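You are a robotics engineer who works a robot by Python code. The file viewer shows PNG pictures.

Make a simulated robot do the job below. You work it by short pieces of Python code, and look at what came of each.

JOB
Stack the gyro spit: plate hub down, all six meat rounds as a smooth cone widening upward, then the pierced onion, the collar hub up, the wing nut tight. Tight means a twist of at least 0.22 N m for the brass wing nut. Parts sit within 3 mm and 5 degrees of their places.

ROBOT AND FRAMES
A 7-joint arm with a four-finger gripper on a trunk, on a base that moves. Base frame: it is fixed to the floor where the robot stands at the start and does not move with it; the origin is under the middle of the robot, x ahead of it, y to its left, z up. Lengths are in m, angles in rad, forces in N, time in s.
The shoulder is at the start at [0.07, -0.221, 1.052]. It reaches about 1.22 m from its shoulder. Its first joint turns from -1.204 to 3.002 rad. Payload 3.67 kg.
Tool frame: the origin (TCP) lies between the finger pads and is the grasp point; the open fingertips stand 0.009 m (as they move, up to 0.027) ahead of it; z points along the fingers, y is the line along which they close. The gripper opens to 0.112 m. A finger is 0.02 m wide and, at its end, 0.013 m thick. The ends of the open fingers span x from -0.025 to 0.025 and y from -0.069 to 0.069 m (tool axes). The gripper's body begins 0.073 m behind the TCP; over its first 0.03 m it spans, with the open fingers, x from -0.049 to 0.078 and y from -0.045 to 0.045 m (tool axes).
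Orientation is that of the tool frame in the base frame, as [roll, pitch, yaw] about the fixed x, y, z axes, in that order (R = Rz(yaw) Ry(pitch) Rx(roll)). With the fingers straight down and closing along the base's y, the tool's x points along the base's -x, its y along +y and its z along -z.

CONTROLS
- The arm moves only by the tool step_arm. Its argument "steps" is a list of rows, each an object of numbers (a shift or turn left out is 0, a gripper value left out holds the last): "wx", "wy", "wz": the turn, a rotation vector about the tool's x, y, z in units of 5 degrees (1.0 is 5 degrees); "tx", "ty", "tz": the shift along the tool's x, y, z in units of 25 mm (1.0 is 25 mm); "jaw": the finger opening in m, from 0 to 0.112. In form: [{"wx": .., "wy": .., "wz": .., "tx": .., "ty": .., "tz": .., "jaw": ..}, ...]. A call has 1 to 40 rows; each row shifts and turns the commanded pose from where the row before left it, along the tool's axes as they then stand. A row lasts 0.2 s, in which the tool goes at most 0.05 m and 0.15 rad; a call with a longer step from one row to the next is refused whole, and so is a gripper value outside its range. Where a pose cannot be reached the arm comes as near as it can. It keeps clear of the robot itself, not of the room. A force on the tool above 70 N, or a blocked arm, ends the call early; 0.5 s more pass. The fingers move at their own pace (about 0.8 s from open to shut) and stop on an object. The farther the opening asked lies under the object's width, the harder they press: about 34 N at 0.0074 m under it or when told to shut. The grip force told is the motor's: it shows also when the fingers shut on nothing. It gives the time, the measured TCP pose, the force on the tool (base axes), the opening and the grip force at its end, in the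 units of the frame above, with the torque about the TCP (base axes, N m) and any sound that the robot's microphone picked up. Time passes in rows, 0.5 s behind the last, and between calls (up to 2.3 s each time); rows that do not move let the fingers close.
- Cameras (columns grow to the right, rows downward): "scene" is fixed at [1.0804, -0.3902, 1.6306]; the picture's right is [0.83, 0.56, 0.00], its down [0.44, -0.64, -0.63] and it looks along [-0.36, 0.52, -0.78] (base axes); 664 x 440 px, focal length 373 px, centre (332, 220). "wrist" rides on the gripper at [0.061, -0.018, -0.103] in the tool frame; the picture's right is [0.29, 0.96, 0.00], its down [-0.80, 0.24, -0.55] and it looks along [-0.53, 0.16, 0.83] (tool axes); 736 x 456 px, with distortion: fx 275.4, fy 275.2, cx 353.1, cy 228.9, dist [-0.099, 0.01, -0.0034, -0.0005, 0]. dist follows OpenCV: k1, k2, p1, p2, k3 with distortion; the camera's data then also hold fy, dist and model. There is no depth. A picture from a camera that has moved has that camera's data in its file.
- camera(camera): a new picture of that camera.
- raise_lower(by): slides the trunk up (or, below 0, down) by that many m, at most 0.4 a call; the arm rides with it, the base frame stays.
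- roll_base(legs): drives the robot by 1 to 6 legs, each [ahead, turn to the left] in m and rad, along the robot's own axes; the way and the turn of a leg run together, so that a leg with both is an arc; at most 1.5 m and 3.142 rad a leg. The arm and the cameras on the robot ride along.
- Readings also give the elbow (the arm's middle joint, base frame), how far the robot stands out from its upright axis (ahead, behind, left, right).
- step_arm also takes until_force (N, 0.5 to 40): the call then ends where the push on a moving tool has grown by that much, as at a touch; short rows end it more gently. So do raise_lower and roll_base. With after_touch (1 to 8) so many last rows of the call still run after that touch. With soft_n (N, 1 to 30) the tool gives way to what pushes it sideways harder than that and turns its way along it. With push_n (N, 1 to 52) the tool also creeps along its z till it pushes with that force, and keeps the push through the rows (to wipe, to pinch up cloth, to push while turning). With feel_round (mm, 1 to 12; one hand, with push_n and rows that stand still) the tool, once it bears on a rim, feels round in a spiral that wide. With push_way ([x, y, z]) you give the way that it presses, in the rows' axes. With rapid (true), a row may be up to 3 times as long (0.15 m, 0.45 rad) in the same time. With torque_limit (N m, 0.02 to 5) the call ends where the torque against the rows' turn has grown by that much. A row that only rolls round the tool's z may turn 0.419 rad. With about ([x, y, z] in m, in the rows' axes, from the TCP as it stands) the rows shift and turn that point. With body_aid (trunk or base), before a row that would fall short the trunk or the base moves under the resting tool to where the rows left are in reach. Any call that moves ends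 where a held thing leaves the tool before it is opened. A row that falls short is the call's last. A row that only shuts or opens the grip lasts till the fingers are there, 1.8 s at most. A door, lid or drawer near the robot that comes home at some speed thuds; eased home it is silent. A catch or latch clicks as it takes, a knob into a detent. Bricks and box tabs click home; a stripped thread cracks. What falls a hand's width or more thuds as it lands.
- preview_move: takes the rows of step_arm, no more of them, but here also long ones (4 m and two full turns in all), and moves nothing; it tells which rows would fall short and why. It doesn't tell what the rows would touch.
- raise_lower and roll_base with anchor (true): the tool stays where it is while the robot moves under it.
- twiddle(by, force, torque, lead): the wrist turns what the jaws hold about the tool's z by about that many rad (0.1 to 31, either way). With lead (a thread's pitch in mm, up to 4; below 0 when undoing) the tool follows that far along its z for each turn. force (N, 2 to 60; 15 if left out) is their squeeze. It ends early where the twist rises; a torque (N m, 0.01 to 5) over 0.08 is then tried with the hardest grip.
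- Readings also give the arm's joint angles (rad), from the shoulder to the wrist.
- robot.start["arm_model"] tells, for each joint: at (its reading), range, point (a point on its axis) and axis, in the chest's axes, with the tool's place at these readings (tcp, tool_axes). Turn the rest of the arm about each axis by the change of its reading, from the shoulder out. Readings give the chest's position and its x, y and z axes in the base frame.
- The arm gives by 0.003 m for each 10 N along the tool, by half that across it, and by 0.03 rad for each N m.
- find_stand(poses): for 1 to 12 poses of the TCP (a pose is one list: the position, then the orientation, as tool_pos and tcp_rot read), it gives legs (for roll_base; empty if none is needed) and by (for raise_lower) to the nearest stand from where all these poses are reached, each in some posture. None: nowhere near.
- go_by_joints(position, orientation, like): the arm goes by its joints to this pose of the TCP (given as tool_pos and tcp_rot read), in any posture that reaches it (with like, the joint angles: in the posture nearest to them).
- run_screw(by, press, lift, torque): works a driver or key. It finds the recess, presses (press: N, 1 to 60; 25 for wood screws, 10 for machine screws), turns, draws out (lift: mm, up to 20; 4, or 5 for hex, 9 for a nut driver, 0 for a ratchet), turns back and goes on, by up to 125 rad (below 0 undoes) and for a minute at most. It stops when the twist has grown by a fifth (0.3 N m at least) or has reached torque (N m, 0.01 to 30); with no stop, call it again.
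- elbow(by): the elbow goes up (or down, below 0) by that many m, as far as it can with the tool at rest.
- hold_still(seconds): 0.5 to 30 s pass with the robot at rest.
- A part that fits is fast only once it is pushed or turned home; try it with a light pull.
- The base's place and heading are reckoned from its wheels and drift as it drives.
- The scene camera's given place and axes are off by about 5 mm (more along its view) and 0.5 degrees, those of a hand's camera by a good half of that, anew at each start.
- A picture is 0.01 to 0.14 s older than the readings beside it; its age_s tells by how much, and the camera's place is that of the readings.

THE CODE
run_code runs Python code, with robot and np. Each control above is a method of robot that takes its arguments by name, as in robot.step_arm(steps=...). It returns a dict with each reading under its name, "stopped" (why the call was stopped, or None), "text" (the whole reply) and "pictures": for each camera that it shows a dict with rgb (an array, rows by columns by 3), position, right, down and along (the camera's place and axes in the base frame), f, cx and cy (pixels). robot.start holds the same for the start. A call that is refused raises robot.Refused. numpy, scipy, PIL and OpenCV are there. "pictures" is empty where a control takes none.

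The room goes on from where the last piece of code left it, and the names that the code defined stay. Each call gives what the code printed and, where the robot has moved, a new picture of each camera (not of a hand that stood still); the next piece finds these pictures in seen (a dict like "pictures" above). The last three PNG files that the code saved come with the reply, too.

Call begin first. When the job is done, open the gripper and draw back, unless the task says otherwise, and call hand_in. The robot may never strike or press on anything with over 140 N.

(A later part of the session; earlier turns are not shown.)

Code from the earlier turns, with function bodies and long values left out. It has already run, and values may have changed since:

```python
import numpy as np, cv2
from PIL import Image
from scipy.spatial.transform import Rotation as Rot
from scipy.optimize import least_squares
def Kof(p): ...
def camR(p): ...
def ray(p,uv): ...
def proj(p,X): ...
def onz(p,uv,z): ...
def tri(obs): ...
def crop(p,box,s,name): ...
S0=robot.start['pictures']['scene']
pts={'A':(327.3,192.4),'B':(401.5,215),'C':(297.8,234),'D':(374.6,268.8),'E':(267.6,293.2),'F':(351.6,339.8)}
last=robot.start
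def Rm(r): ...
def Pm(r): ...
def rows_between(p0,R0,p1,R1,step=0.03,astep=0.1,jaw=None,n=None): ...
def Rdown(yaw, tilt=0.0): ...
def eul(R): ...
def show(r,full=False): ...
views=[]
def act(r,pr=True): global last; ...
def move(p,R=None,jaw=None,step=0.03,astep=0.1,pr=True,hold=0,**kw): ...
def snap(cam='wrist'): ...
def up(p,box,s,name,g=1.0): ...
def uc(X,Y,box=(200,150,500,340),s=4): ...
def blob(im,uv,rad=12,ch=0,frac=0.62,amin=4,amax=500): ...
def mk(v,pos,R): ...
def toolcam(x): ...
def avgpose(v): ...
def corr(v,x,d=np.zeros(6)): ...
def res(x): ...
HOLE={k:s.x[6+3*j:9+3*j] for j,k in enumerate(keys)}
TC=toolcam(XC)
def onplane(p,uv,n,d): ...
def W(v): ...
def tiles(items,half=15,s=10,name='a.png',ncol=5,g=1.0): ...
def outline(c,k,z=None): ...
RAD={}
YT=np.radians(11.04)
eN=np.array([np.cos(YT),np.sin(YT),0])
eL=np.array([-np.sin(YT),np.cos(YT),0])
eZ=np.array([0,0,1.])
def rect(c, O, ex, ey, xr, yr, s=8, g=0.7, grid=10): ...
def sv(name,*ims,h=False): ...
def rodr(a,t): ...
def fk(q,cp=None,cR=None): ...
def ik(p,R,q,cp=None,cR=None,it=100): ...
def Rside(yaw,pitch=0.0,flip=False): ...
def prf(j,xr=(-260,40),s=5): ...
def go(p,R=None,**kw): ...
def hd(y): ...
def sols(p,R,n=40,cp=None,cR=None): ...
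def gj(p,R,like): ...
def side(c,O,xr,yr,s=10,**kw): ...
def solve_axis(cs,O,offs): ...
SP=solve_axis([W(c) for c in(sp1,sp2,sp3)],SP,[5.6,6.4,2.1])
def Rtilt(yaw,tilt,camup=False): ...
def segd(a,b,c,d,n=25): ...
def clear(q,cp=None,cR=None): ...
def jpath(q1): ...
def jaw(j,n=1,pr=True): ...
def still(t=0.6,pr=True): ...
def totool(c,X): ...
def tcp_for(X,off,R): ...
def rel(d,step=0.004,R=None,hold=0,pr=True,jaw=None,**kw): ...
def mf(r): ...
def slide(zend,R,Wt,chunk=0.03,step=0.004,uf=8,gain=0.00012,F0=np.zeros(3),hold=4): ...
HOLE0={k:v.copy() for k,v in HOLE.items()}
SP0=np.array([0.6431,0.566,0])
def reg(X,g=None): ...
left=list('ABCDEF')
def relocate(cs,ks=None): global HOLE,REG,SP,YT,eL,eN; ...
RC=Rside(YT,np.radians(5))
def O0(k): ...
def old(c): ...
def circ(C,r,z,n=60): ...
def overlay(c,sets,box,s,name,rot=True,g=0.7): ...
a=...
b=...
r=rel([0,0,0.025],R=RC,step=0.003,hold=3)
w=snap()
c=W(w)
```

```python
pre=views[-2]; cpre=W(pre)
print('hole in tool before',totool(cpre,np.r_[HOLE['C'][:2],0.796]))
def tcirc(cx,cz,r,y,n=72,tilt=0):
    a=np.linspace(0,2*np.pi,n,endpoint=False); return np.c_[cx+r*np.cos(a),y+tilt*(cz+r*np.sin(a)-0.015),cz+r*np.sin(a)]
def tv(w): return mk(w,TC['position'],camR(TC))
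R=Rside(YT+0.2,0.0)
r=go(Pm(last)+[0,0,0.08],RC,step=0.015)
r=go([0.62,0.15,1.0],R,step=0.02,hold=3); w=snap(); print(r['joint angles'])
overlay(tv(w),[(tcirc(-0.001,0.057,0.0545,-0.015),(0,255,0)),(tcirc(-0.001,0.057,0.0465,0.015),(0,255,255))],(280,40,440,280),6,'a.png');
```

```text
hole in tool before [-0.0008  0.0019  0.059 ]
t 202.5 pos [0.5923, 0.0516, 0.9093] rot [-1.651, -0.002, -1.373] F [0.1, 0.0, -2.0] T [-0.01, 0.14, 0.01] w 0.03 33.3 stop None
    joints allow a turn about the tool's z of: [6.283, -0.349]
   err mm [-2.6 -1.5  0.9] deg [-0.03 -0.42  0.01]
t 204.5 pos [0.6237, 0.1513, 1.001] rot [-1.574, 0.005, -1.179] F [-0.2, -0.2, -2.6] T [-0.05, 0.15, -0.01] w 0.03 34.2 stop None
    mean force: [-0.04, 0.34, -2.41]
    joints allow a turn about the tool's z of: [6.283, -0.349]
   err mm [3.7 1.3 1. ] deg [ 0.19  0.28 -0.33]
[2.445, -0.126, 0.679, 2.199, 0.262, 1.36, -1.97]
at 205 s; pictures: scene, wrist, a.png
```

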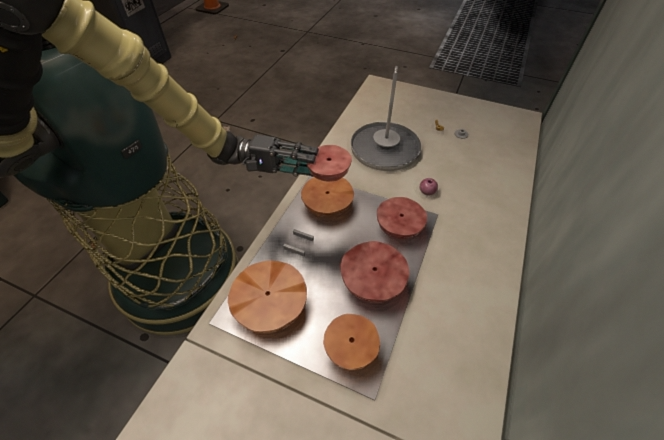

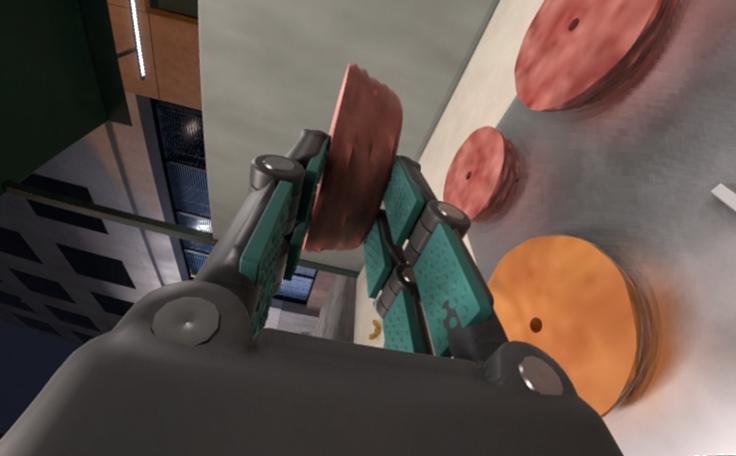

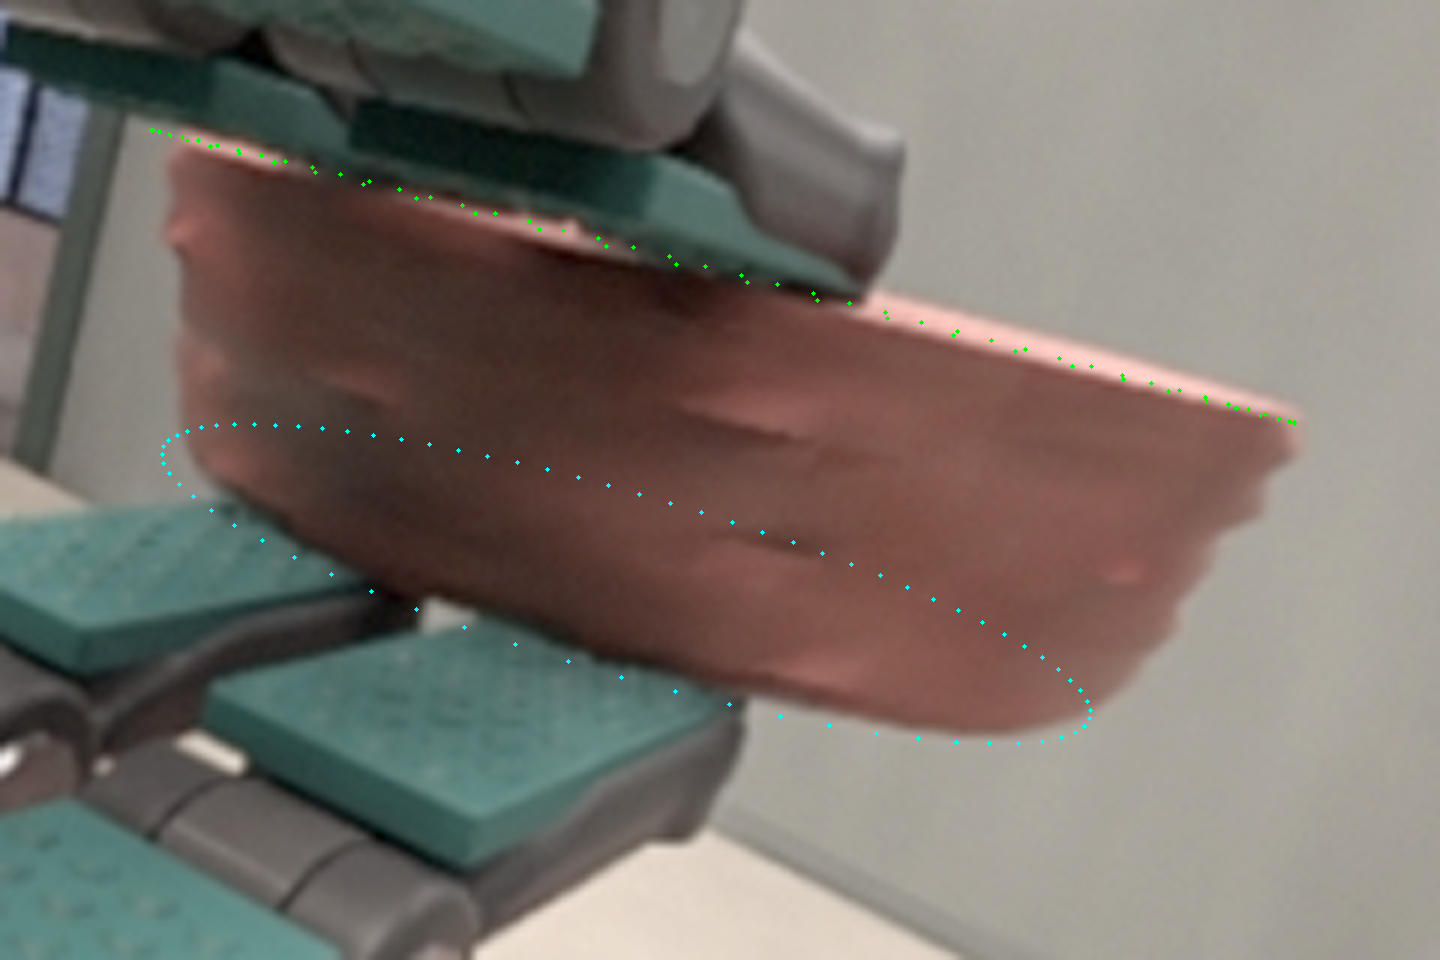

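```python
def unrot(P,box,s):
    x0,y0,x1,y1=box; P=np.array(P,float); return np.c_[x0+P[:,1]/s-0.5, y1-P[:,0]/s-0.5]
def rimpts(x,r,dy,n=360):
    # x: cx,cy(mid),cz,tilt(far side up),roll
    a=np.linspace(0,2*np.pi,n,endpoint=False); P=np.c_[r*np.cos(a),np.full(n,dy),r*np.sin(a)]
    return P@Rot.from_rotvec([x[3],0,x[4]]).as_matrix().T+x[:3]
def fitround(k,far,near,bot,ends,x0):
    R1=RAD[k];R0=R1-0.008
    def dist(P,Q):
        out=[]
        for q in Q:
            i=np.argmin(np.linalg.norm(P-q,axis=1)); i=min(max(i,1),len(P)-2); t=P[i+1]-P[i-1]; t/=np.linalg.norm(t); out.append(t[0]*(q-P[i])[1]-t[1]*(q-P[i])[0])
        return out
    def res(x):
        T=rimpts(x,R1,-0.015);B=rimpts(x,R0,0.015); Tu=proj(TC,T);Bu=proj(TC,B)
        def split(U):
            i0,i1=np.argmin(U[:,1]),np.argmax(U[:,1]); U=np.roll(U,-i0,0);j=(i1-i0)%len(U); return U[:j],U[j:]
        f,n=split(Tu);_,bn=split(Bu)
        return np.r_[dist(f,far),dist(n,near),dist(bn,bot),(Tu[:,1].max()-ends[0])*0.7,(Tu[:,1].min()-ends[1])*0.7,(x[0]-x0[0])/0.001,(x[2]-x0[2])/0.001,x[4]/0.02]
    s=least_squares(res,x0,x_scale=0.001,diff_step=None); print(s.x,'tilt deg',np.degrees(s.x[3:]),s.fun.round(1)); return s.x
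box=(280,40,440,280)
xC=fitround('C',unrot([(890,291),(1000,318),(1100,347),(1200,378)],box,6),unrot([(230,158),(450,213),(590,252),(900,319),(1000,343),(1100,368),(1200,394)],box,6),unrot([(300,538),(440,598),(560,640),(760,698),(860,720),(980,735)],box,6),unrot([(167,140),(1294,420)],box,6)[:,1],np.array([-0.001,0,0.0595,0.03,0]))
overlay(tv(w),[(rimpts(xC,0.0545,-0.015,72),(0,255,0)),(rimpts(xC,0.0465,0.015,72),(0,255,255))],box,6,'a.png')
# scene camera calibration in the start frame
sob=[]
for k in 'ABCDEF':
    b=blob(S0['rgb'],np.array(pts[k]),rad=7,frac=0.72); sob.append((HOLE0[k]+[0,0,0.0007],b[0]))
sc_=snap('scene')
crop(S0,(380,55,410,85),25,'b.png')
print(sob, blob(sc_['rgb'],np.array([329,159.]),rad=7,frac=0.72))
```

```text
[-0.0012 -0.0012  0.0602  0.0272  0.0013] tilt deg [1.556  0.0763] [ 0.1  0.4  0.  -0.4  1.   0.4  1.  -0.5 -0.5 -0.3  0.3 -1.  -1.2 -1.  -0.1  0.6  1.2 -0.4 -0.5 -0.2  0.7  0.1]
[(array([0.6283, 0.2326, 0.8105]), array([326.9742, 192.0837])), (array([0.853 , 0.2812, 0.8111]), array([401.1643, 214.7839])), (array([0.6518, 0.0592, 0.8102]), array([297.3905, 233.5084])), (array([0.8816, 0.0833, 0.8104]), array([374.3674, 268.5157])), (array([ 0.7027, -0.1251,  0.8096]), array([267.1986, 292.808 ])), (array([ 0.9336, -0.1057,  0.8099]), array([351.2813, 339.411 ]))] (array([328.5421, 158.7215]), np.float64(12.625))
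at 205 s; pictures: a.png, b.png
```

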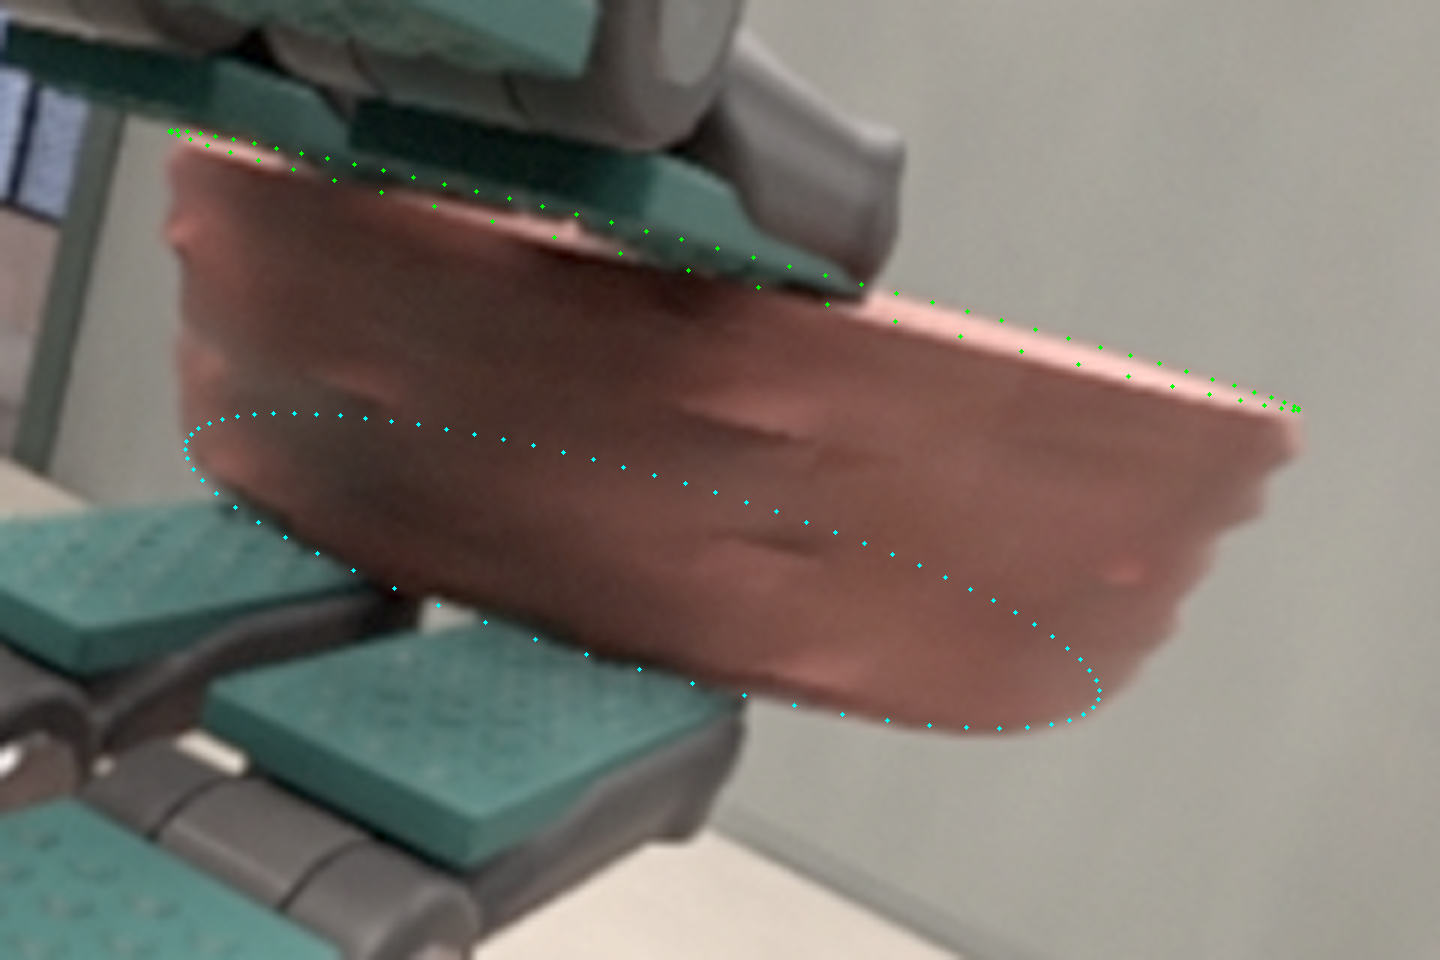

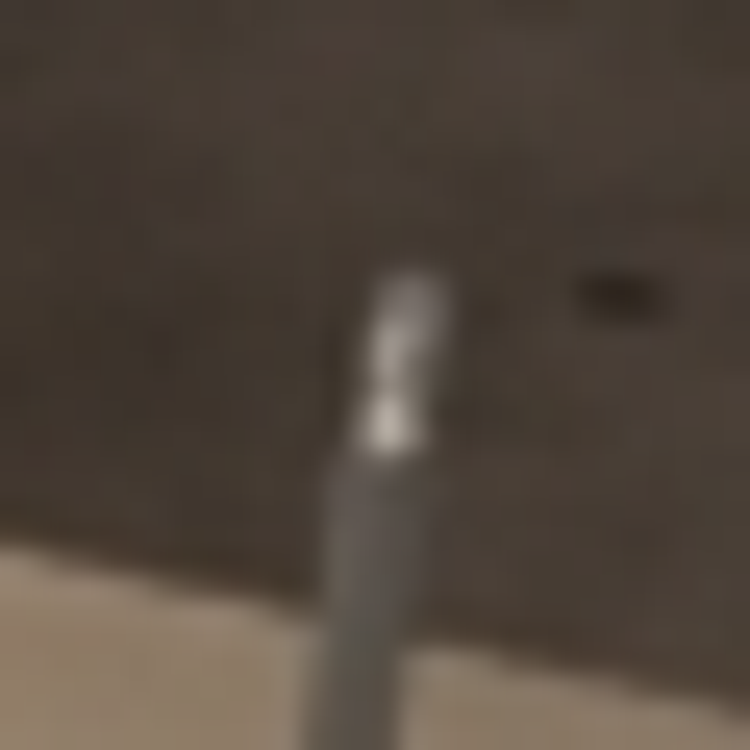

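```python
sob2=sob+[(np.r_[SP0[:2],1.065],np.array([396.1,66.0]))]
def scam(x,base=None): return mk(base or S0,S0['position']+x[:3],camR(S0)@Rot.from_rotvec(x[3:]).as_matrix())
s=least_squares(lambda x:np.r_[np.concatenate([(proj(scam(x),X)-uv)/0.2 for X,uv in sob2]),x[:3]/0.007,x[3:]/0.009],np.zeros(6),x_scale=0.001);XS=s.x;print(XS,s.fun.round(1))
def SC(p): return old(scam(XS,p))
def hole_by_scene(ytop=-0.0162):
    sc_=SC(snap('scene')); w=W(snap()); Rt=camR(w)@camR(TC).T; pt=w['position']-Rt@TC['position']
    return sc_,Rt,pt
sc_,Rt,pt=hole_by_scene()
b=blob(sc_['rgb'],np.array([329,159.]),rad=7,frac=0.72); X=onplane(sc_,b[0],Rt[:,1],Rt[:,1]@(pt+Rt@[0,-0.0162,0])); print('hole in tool',Rt.T@(X-pt))
YS=0.85; RS=Rside(YS,xC[3])
vs=[]
r=go(SP-0.2*hd(YS)+[0,0,1.11],RS,step=0.025)
for d in(-0.10*hd(YS)+0.04*hd(YS+np.pi/2),-0.11*hd(YS)-0.03*hd(YS+np.pi/2)):
    r=go(SP+d+[0,0,1.11],RS,step=0.02,hold=3); vs.append(W(snap()))
print(r['joint angles'])
sv('a.png',*[side(c,SP,(-25,25),(980,1100),s=8) for c in vs],h=True)
```

```text
[-0.0025 -0.0037 -0.0043 -0.0002 -0.0017 -0.0069] [-0.1  0.  -0.3 -1.1  0.3  0.4 -0.2 -0.2 -0.1  0.6 -0.1 -0.1  0.5  0.3 -0.4 -0.5 -0.6 -0.  -0.2 -0.8]
hole in tool [-0.     -0.0162  0.0606]
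t 207.6 pos [0.5048, 0.4182, 1.1071] rot [-1.595, -0.004, -0.717] F [-0.2, 0.1, -2.4] T [-0.11, 0.11, -0.02] w 0.03 33.8 stop None
    joints allow a turn about the tool's z of: [4.189, 0.0]
   err mm [-3.1 -2.6 -2.9] deg [-0.02 -0.28  0.22]
t 209.6 pos [0.5439, 0.525, 1.1096] rot [-1.6, -0.005, -0.716] F [-0.5, 0.8, -2.2] T [-0.17, 0.11, -0.03] w 0.03 33.6 stop None
    mean force: [0.12, 0.19, -2.48]
    joints allow a turn about the tool's z of: [3.316, 0.0]
   err mm [ 0.1  2.6 -0.4] deg [-0.28 -0.14  0.27]
t 211.2 pos [0.5894, 0.466, 1.1102] rot [-1.603, 0.003, -0.726] F [0.0, -0.1, -3.6] T [-0.16, 0.11, -0.01] w 0.03 33.9 stop None
    mean force: [0.24, -0.48, -2.44]
    joints allow a turn about the tool's z of: [3.665, -0.349]
   err mm [-0.4 -2.7  0.2] deg [-0.1   0.32 -0.3 ]
[2.272, -0.192, 1.094, 1.717, 0.192, 0.862, -2.368]
at 211 s; pictures: scene, wrist, a.png
```

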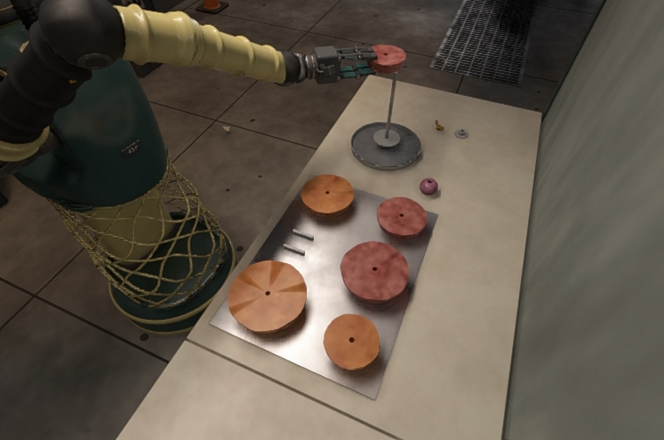

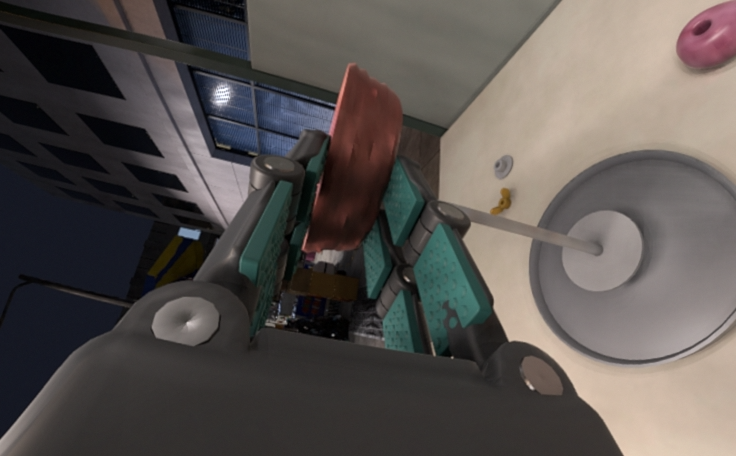

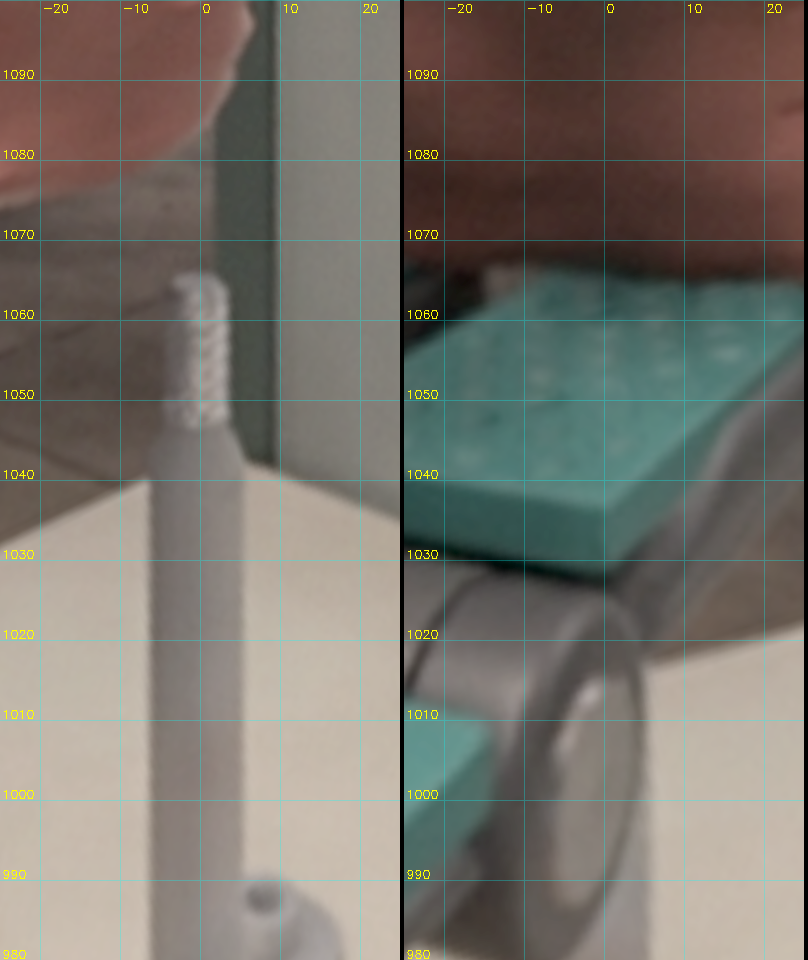

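```python
def est():
    w=W(snap()); Rt=camR(w)@camR(TC).T; return w['position']-Rt@TC['position'],Rt,w
def nudge(d,rv=np.zeros(3),R=None,about=None,hold=2,pr=False,**kw):
    R=Rm(last) if R is None else R
    R1=Rot.from_rotvec(rv).as_matrix()@R
    d=np.array(d,float)
    if about is not None: d=d+R@about-R1@about
    return act(robot.step_arm(steps=rows_between(np.zeros(3),R,d,R1,0.004,0.02)+[{'tx':0.0}]*hold,**kw),pr)
def settle(X,R,off,n=3,gains=(0.9,0.5,0.4)):
    # bring the tool point off to X
    for g in gains[:n]:
        p,Rt,_=est(); e=X-(p+Rt@off); rv=Rot.from_matrix(R@Rt.T).as_rotvec()
        nudge(g*e,g*rv,Rt,off)
    p,Rt,_=est(); print('settle err mm',((p+Rt@off-X)*1000).round(1),'deg',np.degrees(Rot.from_matrix(Rt@R.T).as_rotvec()).round(2))
hb=np.array([-0.0005,0.0138,0.0608])
r=go(tcp_for(SP+[0,0,1.080],hb,RS),RS,step=0.015)
settle(SP+[0,0,1.072],RS,hb)
r=rel([0,0,-0.02],R=RS,step=0.002,until_force=3,hold=3); print(mf(r))
```

```text
t 212.6 pos [0.6006, 0.5258, 1.0962] rot [-1.593, 0.0, -0.716] F [-0.1, -0.7, -2.8] T [-0.08, 0.12, 0.02] w 0.03 33.6 stop None
    joints allow a turn about the tool's z of: [3.316, 0.0]
   err mm [0.2 0.4 0.8] deg [ 0.21 -0.19  0.27]
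settle err mm [-0.3 -0.7 -0.8] deg [-0.03  0.1  -0.21]
t 217.8 pos [0.6003, 0.5269, 1.0684] rot [-1.598, 0.0, -0.725] F [-0.2, -0.7, -2.3] T [-0.14, 0.13, -0.01] w 0.03 33.7 stop None
    mean force: [0.04, 0.2, -2.39]
    joints allow a turn about the tool's z of: [3.316, 0.0]
[ 0.04  0.2  -2.39]
at 218 s; pictures: scene, wrist
```

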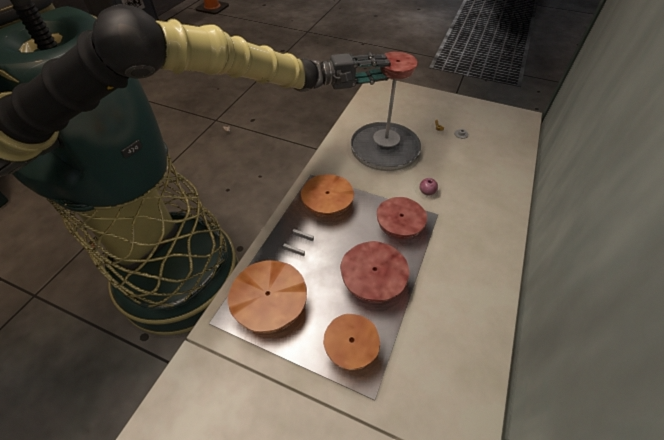

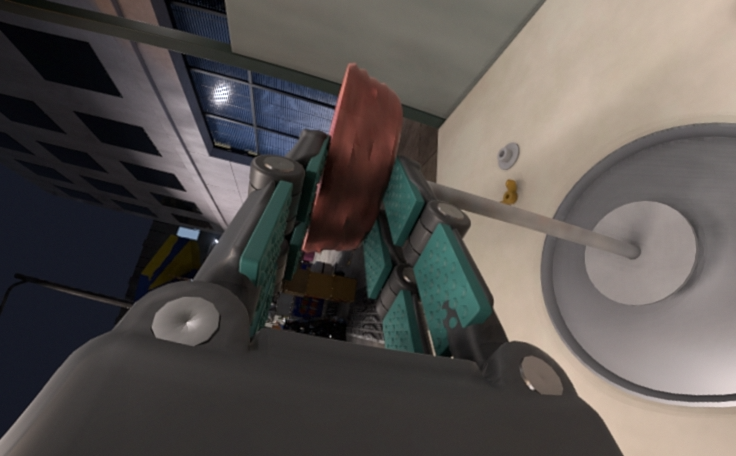

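```python
ok=slide(1.02,RS,2.5,chunk=0.012,step=0.002,uf=6)
if ok: ok=slide(0.85,RS,2.5,chunk=0.035,uf=7)
print(last['joint angles'],last['elbow'])
```

```text
[0.6002, 0.5268, 1.0569] [-1.594, 0.001, -0.729] F [-0.8  -2.56 -0.19] T [-0.08, 0.04, -0.08] 0.03 None
[0.6001, 0.5249, 1.0509] [-1.601, 0.001, -0.724] F [-2.  -3.2 -2.7] T [-0.16, 0.12, 0.03] 0.03 stopped in row 5: the force on the tool changed by as much as was asked; the commanded pose now lies on the row's line, as far along as the tool got
t 221.8 pos [0.6001, 0.5249, 1.0509] rot [-1.601, 0.001, -0.724] F [-2.0, -3.2, -2.7] T [-0.16, 0.12, 0.03] w 0.03 33.8 stop stopped in row 5: the force on the tool changed by as much as was asked; the commanded pose now lies on the row's line, as far along as the tool got
    joints allow a turn about the tool's z of: [3.316, 0.0]
    stopped in row 5: the force on the tool changed by as much as was asked; the commanded pose now lies on the row's line, as far along as the tool got
[2.169, -0.319, 1.058, 1.567, 0.155, 0.869, -2.358] [0.4147, -0.0504, 1.3072]
at 222 s; pictures: scene, wrist
```

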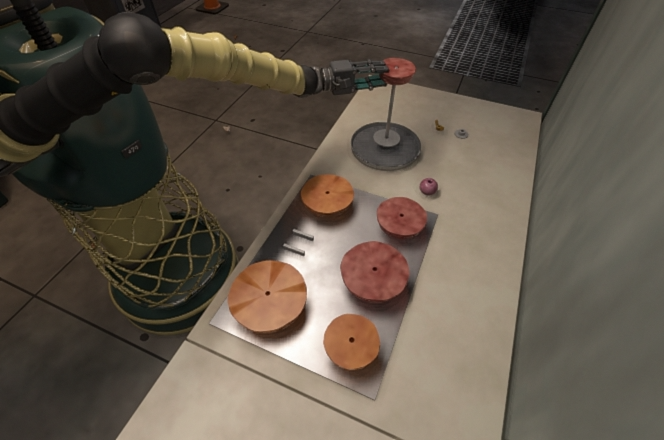

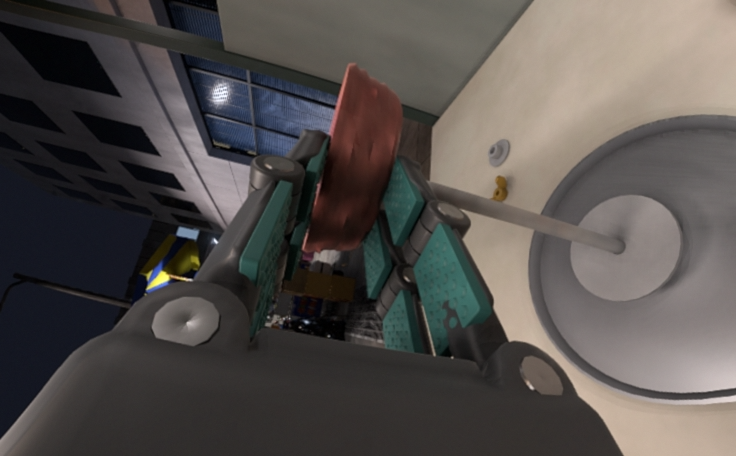

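```python
def centre(R,n=4,thr=0.9):
    for i in range(n):
        if 'mean force' not in last: still(0.6,False)
        f=mf(last)[:2]; m=np.linalg.norm(f)
        if m<thr: break
        d=f/m*min(0.0002+0.00022*m,0.0015); rel([d[0],d[1],0],R=R,hold=4,pr=False)
    return mf(last)
def slide(zend,R,chunk=0.03,step=0.004,uf=7,maxstop=3):
    ns=0
    while Pm(last)[2]-zend>0.0012:
        centre(R); z0=Pm(last)[2]
        r=rel([0,0,-min(chunk,z0-zend)],R=R,step=step,until_force=uf,hold=4,pr=False)
        print(r['tool_pos'],r['tcp_rot'],'F',mf(r),'T',r['torque'],r['width'],(r['stopped'] or '')[:60])
        if 'reach' in r['text']: show(r); return False
        if r['stopped']:
            ns+=1
            if ns>=maxstop or 'force on the tool changed' not in r['stopped']: return False
    return True
print(centre(RS),Pm(last))
ok=slide(1.01,RS,chunk=0.012,step=0.002,uf=6)
if ok: ok=slide(0.85,RS,chunk=0.035,uf=7)
print(last['joint angles'],last['elbow'])
```

```text
[ 0.39  0.09 -2.66] [0.5996 0.5245 1.051 ]
[0.6006, 0.5253, 1.0386] [-1.597, 0.0, -0.724] F [-0.76 -0.5  -2.57] T [-0.11, 0.11, 0.01] 0.03 
[0.5988, 0.5247, 1.0257] [-1.595, -0.002, -0.72] F [ 1.05 -0.56 -2.52] T [-0.14, 0.09, -0.04] 0.03 
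[0.599, 0.5241, 1.0129] [-1.595, -0.002, -0.718] F [ 0.21  0.17 -2.55] T [-0.12, 0.1, 0.0] 0.03 
[0.5994, 0.5251, 1.0111] [-1.595, -0.002, -0.718] F [-0.07 -0.22 -2.89] T [-0.15, 0.09, 0.02] 0.03 
[0.6003, 0.5254, 0.9754] [-1.595, -0.002, -0.718] F [-0.11 -0.35 -3.02] T [-0.1, 0.11, -0.02] 0.03 
[0.5993, 0.5262, 0.9403] [-1.595, -0.002, -0.72] F [-0.41 -1.81 -2.22] T [-0.09, 0.06, -0.07] 0.03 
[0.6002, 0.5249, 0.9054] [-1.595, -0.002, -0.718] F [ 0.17  0.1  -3.03] T [-0.15, 0.09, 0.02] 0.03 
[0.5994, 0.5249, 0.8705] [-1.595, -0.003, -0.716] F [-0.82  0.3  -2.66] T [-0.13, 0.11, 0.0] 0.03 
[0.6002, 0.5251, 0.8492] [-1.595, -0.003, -0.716] F [-0.48 -0.28 -2.79] T [-0.13, 0.08, -0.01] 0.03 
[1.744, -0.321, 1.016, 1.494, -0.15, 1.002, -2.45] [0.4877, -0.0465, 1.1146]
at 251 s; pictures: scene, wrist
```

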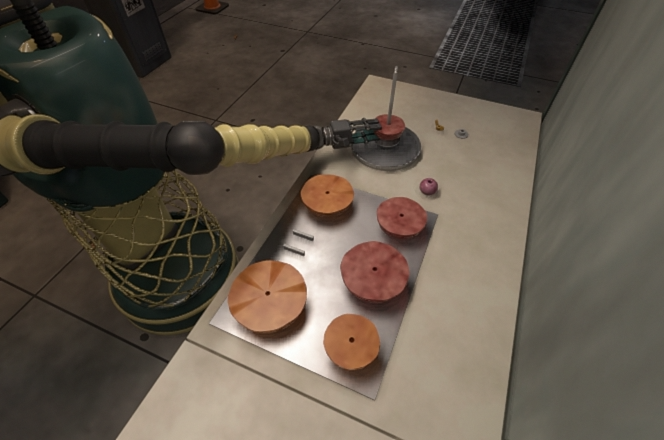

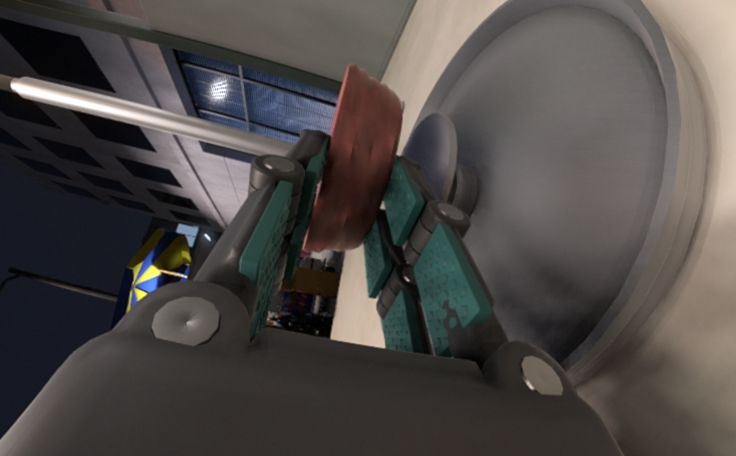

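```python
r=rel([0,0,-0.02],R=RS,step=0.0015,until_force=4); print('touch z',Pm(r)[2])
r=rel([0,0,0.005],R=RS,hold=2)
r=jaw(0.037,2); w=snap(); Image.fromarray(w['rgb']).save('a.png')
```

```text
t 254.4 pos [0.5989, 0.5241, 0.8364] rot [-1.595, -0.003, -0.717] F [-0.5, -1.2, -3.3] T [-0.12, 0.1, 0.0] w 0.03 33.7 stop stopped in row 13: the force on the tool changed by as much as was asked; the commanded pose now lies on the row's line, as far along as the tool got
    joints allow a turn about the tool's z of: [3.142, -0.698]
    stopped in row 13: the force on the tool changed by as much as was asked; the commanded pose now lies on the row's line, as far along as the tool got
touch z 0.8364
t 255.3 pos [0.5995, 0.5237, 0.8404] rot [-1.595, -0.003, -0.716] F [0.5, 1.1, -2.6] T [-0.11, 0.07, 0.06] w 0.03 33.1 stop None
    mean force: [0.03, 1.23, -2.82]
    joints allow a turn about the tool's z of: [2.967, -0.698]
t 256.1 pos [0.5989, 0.5252, 0.8396] rot [-1.602, -0.002, -0.714] F [-0.6, -0.7, -5.3] T [-0.14, 0.16, 0.0] w 0.0376 2.8 stop None
    mean force: [-0.4, -0.43, -3.72]
    joints allow a turn about the tool's z of: [2.967, -0.698]
at 256 s; pictures: scene, wrist, a.png
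```

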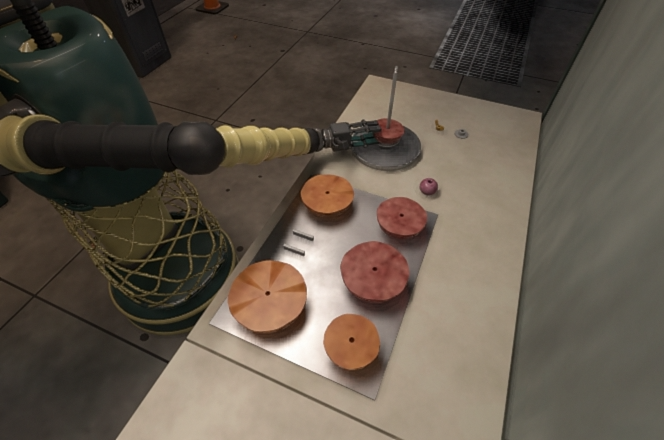

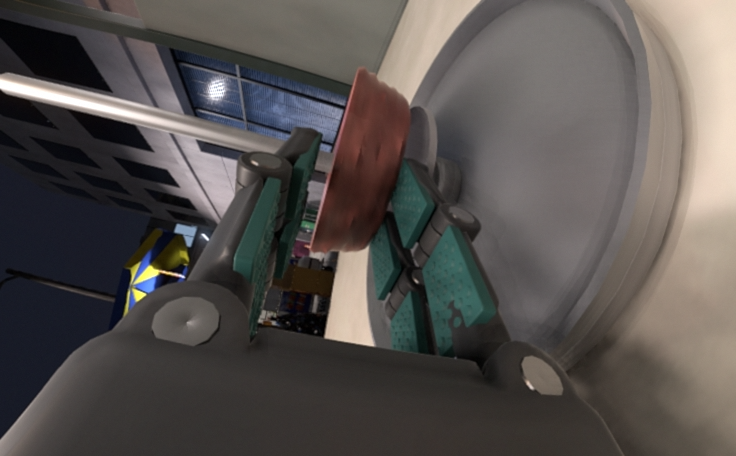

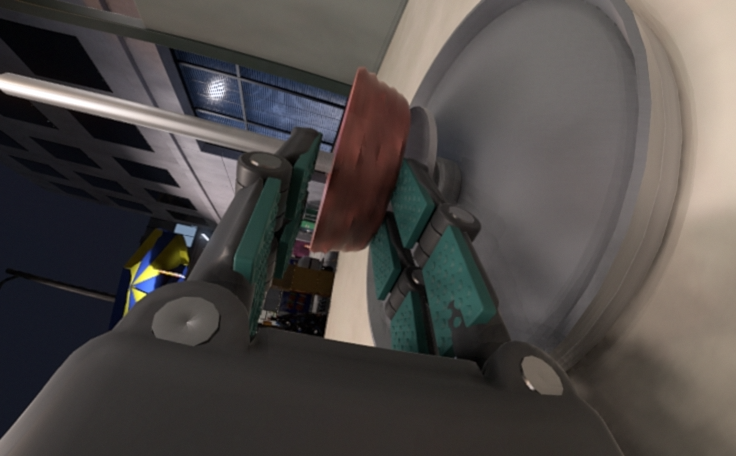

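```python
r=rel(-0.03*hd(YS),R=RS,step=0.003,until_force=15,hold=2)
r=rel(-0.06*hd(YS)+[0,0,0.02],R=RS,step=0.015,hold=2,jaw=0.06); w=snap()
left.remove('C')
sv('a.png',side(W(w),SP,(-80,80),(770,870),s=8))
```

```text
t 258.7 pos [0.5801, 0.5022, 0.8403] rot [-1.596, -0.003, -0.715] F [-0.5, 0.0, 0.8] T [0.02, 0.0, 0.01] w 0.0368 0.1 stop None
    mean force: [0.31, -0.52, -0.25]
    joints allow a turn about the tool's z of: [3.142, -0.698]
t 260.2 pos [0.5397, 0.4564, 0.8603] rot [-1.598, -0.003, -0.715] F [0.4, 0.0, 0.1] T [0.01, 0.03, 0.0] w 0.0601 0.0 stop None
    mean force: [0.06, -0.3, 0.25]
    joints allow a turn about the tool's z of: [3.491, -0.873]
at 260 s; pictures: scene, wrist, a.png
```

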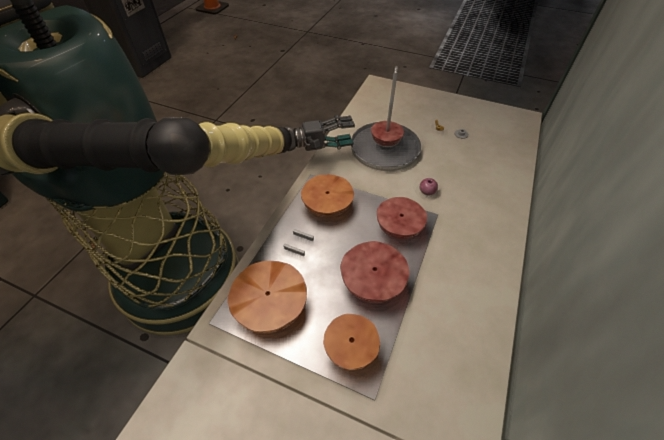

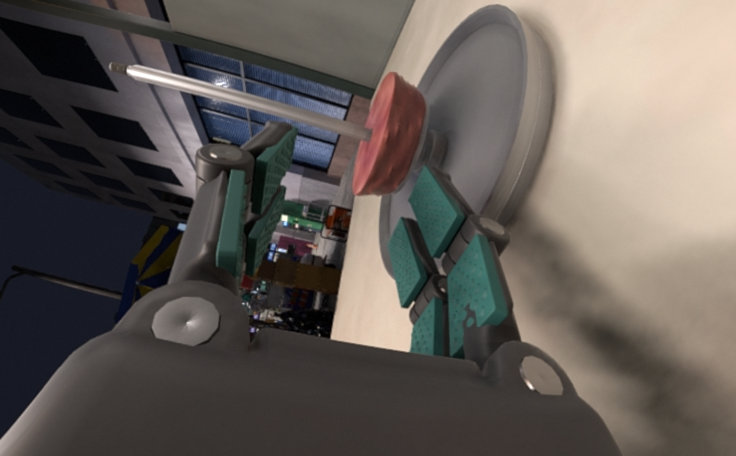

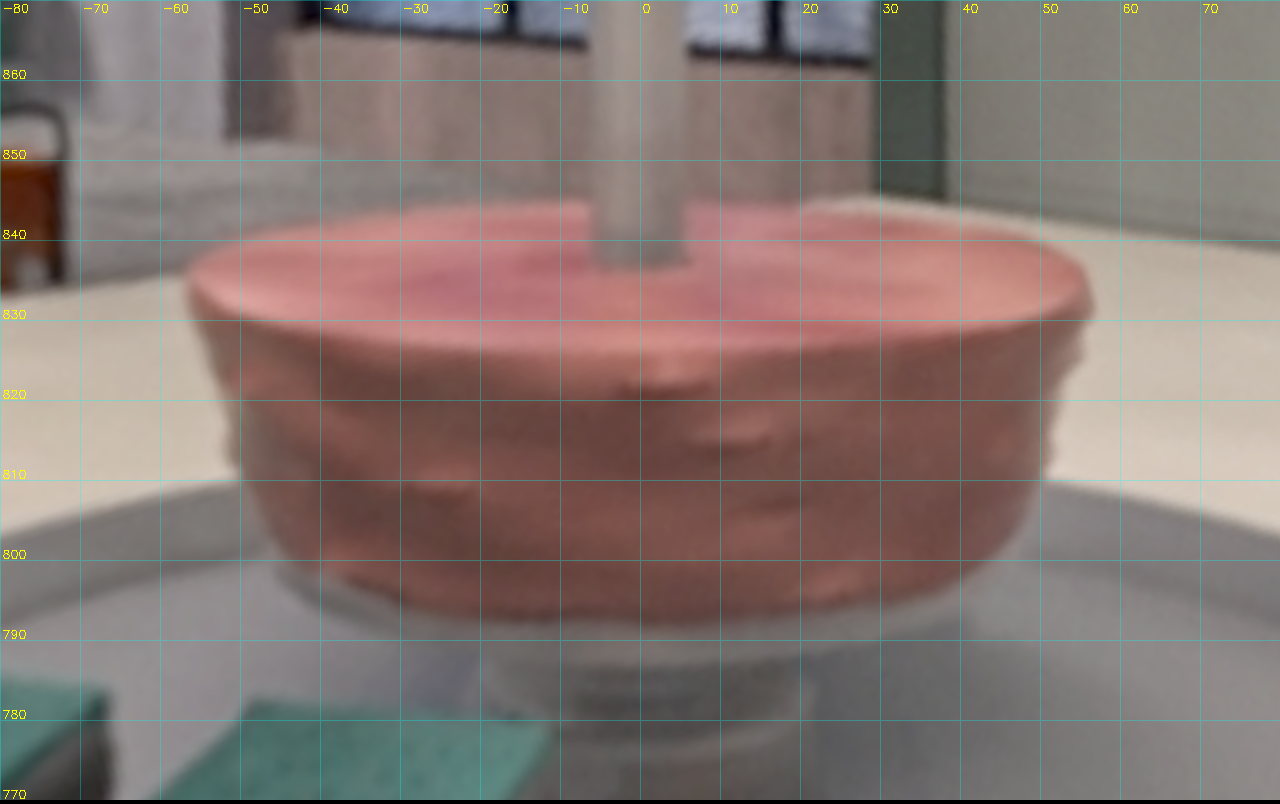

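```python
r=go([0.55,0.30,1.0],Rside(0.85,0.15),step=0.03,jaw=0.044)
cp=np.array(last['chest position']);cR=np.array(last['chest axes']).T
YF=YT+np.pi/2; RF=Rside(YF,np.radians(8))
cp2=cp+0.17*cR[:,0]
print('F');sols(O0('F')-0.10*hd(YF)+[0,0,0.803],RF,n=30,cp=cp2,cR=cR)
print('spit');sols(SP-0.07*hd(1.1)+[0,0,1.1],Rside(1.1,0.03),n=15,cp=cp2,cR=cR)
```

```text
t 262.1 pos [0.5493, 0.2999, 1.0016] rot [-1.716, 0.003, -0.721] F [0.9, 0.5, 0.0] T [-0.02, -0.02, 0.02] w 0.0439 0.1 stop None
    joints allow a turn about the tool's z of: [4.189, -1.047]
   err mm [-0.7 -0.1  1.6] deg [ 0.32 -0.05 -0.01]
F
[ 1.85 -0.04 -0.48  1.27  1.54 -1.98  2.11] elbow [ 0.7  -0.23  1.16] margin 0.03
[ 1.86 -0.03 -0.47  1.27  1.54 -1.97  2.11] elbow [ 0.7  -0.23  1.16] margin 0.04
[ 1.28  0.84  1.62  1.27 -0.21 -1.26  2.95] elbow [ 0.57 -0.6   0.94] margin 0.05
[ 0.81  0.64  2.54  1.27 -0.86 -1.48 -2.95] elbow [ 0.53 -0.53  0.77] margin 0.03
[ 1.85 -0.04 -0.48  1.27 -1.6   1.98 -1.03] elbow [ 0.7  -0.23  1.16] margin 0.03
[ 1.92  0.38  0.14  1.27 -2.18  1.54 -0.89] elbow [ 0.67 -0.42  1.18] margin 0.47
[ 1.68  0.74  0.89  1.27 -2.83  1.27 -0.52] elbow [ 0.61 -0.57  1.07] margin 0.03
[ 1.2   0.83  1.76  1.27  2.83  1.27 -0.13] elbow [ 0.56 -0.6   0.92] margin 0.03
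[ 1.2   0.83  1.76  1.27  2.83  1.27 -0.13] elbow [ 0.56 -0.6   0.92] margin 0.03
[0.86 0.69 2.4  1.27 2.38 1.43 0.14] elbow [ 0.54 -0.55  0.8 ] margin 0.16
[0.81 0.64 2.54 1.27 2.28 1.48 0.19] elbow [ 0.53 -0.53  0.77] margin 0.03
[0.81 0.64 2.54 1.27 2.28 1.48 0.19] elbow [ 0.53 -0.53  0.77] margin 0.03
spit
[ 1.56 -0.13  1.69  1.87  0.15  0.96  2.97] elbow [ 0.7  -0.13  1.05] margin 0.03
[ 1.56 -0.13  1.69  1.87  0.15  0.96  2.97] elbow [ 0.69 -0.13  1.05] margin 0.03
[ 1.53 -0.13  1.71  1.87  0.15  0.96  2.94] elbow [ 0.69 -0.13  1.04] margin 0.06
[ 0.94 -0.34  2.09  1.87  0.12  1.06  2.16] elbow [ 0.58 -0.04  0.78] margin 0.07
[ 0.9  -0.36  2.11  1.87  0.11  1.06  2.11] elbow [ 0.56 -0.03  0.77] margin 0.05
at 262 s; pictures: scene, wrist
```

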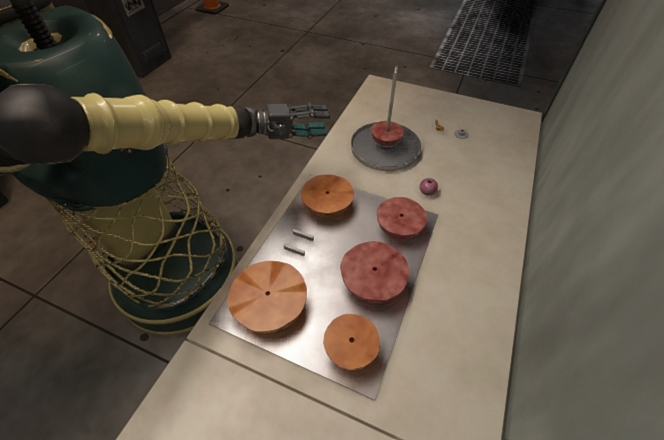

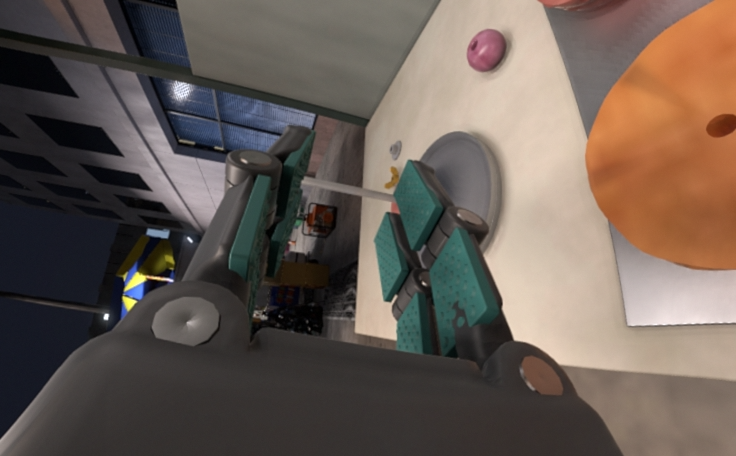

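```python
r=act(robot.roll_base(legs=[[0.17,0]])); print(r['robot x, y, heading'])
r=go([0.85,0.0,1.02],Rside(1.35,0.3)); print(r['joint angles'],r['elbow'])
w1=W(snap())
r=go(O0('F')-0.16*hd(YF)+[0,0,0.96],Rside(YF,0.35),hold=2); print(r['joint angles'],r['elbow'])
w2=W(snap()); relocate([w1,w2])
```

```text
t 263.6 pos [0.7232, 0.3073, 1.001] rot [-1.718, 0.004, -0.724] F [-0.6, -0.1, 0.5] T [-0.01, 0.03, -0.04] w 0.0439 0.1 stop None
[0.1129, -0.0402, 0.051]
t 266.4 pos [0.8499, 0.0027, 1.0183] rot [-1.875, -0.002, -0.213] F [-0.2, 0.0, 0.1] T [-0.02, -0.02, 0.0] w 0.0439 0.0 stop None
    joints allow a turn about the tool's z of: [6.283, -1.047]
   err mm [-0.1  2.7 -1.7] deg [-0.26 -0.06  0.45]
[1.901, 0.866, 1.227, 1.97, -0.393, -0.283, -2.646] [0.5603, -0.612, 1.1572]
t 269.0 pos [0.9628, -0.2589, 0.9626] rot [-1.918, 0.003, 0.191] F [-0.6, -0.5, 0.3] T [-0.01, -0.03, 0.0] w 0.0439 0.0 stop None
    mean force: [0.02, -0.66, 0.25]
    joints allow a turn about the tool's z of: [6.283, 0.0]
   err mm [-2.3 -2.9  2.6] deg [ 0.12  0.2  -0.38]
[1.566, 0.93, 1.599, 1.319, -0.37, -1.346, -3.03] [0.5517, -0.6341, 1.0251]
REG [-0.0008  0.0098  0.0019] ['D', 'D', 'E', 'F'] [-0.3  0.5  0.4 -0.3  0.7 -0.7  0.5  0.3 -0.2]
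SP [0.6415 0.5756 0.    ]
at 269 s; pictures: scene, wrist
```

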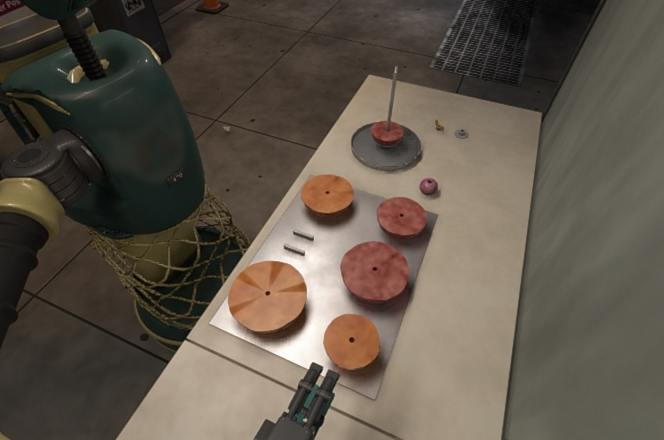

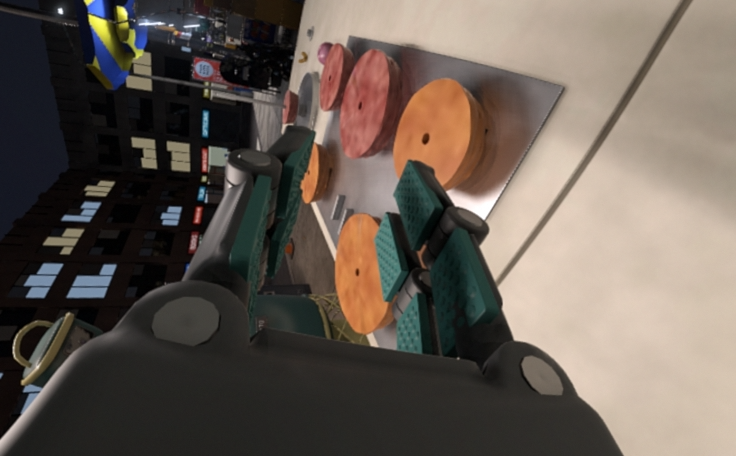

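```python
YF=YT+np.pi/2; RF=Rside(YF,np.radians(8))
p=O0('F')-0.14*hd(YF)+[0,0,1.02]; R=Rside(YF,0.2)
q=ik(p,R,[2.1,0.4,0.2,1.3,-2.0,1.3,-1.0]);print(q);jpath(q)
qa=np.array(last['joint angles'])
for t in np.linspace(0,1,7): print(fk(qa+(q-qa)*t)[0])
```

```text
[ 2.2817  0.4024  0.073   1.3325 -2.2251  1.5981 -0.6335]
{'upper': np.float64(0.859), 'fore': np.float64(0.934), 'hand': np.float64(0.781), 'zmin': np.float64(0.778)}
[ 0.9628 -0.2594  0.9618]
[ 1.0711 -0.2326  0.8747]
[ 1.1613 -0.2424  0.8626]
[ 1.2036 -0.2342  0.9169]
[ 1.1747 -0.1982  0.9795]
[ 1.0823 -0.181   1.007 ]
[ 0.9603 -0.2329  1.02  ]
at 269 s; pictures: none, as the robot has not moved
```

```python
r=go([0.85,-0.03,1.05],Rside(1.15,0.2)); print(r['joint angles'],r['elbow'])
p=np.array([0.86,-0.08,1.0]);R=Rside(1.15,0.1)
q=ik(p,R,[2.3,0.4,0.2,1.9,-1.2,1.0,-1.0]);print(q);jpath(q)
qa=np.array(last['joint angles'])
for t in np.linspace(0,1,7): print(fk(qa+(q-qa)*t)[0])
```

```text
t 272.1 pos [0.852, -0.0285, 1.0494] rot [-1.774, 0.002, -0.418] F [0.0, -0.5, 0.2] T [0.02, 0.03, 0.03] w 0.0439 0.0 stop None
    joints allow a turn about the tool's z of: [6.283, -1.396]
   err mm [ 2.   1.5 -0.6] deg [-0.12  0.18  0.16]
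[2.002, 0.935, 1.185, 2.07, -0.841, -0.066, -2.098] [0.5247, -0.638, 1.1568]
[ 2.5287  0.3385  0.1225  2.0634 -1.4042  1.0127 -1.1971]
{'upper': np.float64(0.859), 'fore': np.float64(0.71), 'hand': np.float64(0.532), 'zmin': np.float64(0.896)}
[ 0.8509 -0.0277  1.0485]
[ 0.8616 -0.0035  1.0202]
[0.8681 0.007  0.9974]
[0.8713 0.0036 0.982 ]
[ 0.8716 -0.013   0.9762]
[ 0.8683 -0.0416  0.9818]
[ 0.86 -0.08  1.  ]
at 272 s; pictures: scene, wrist
```

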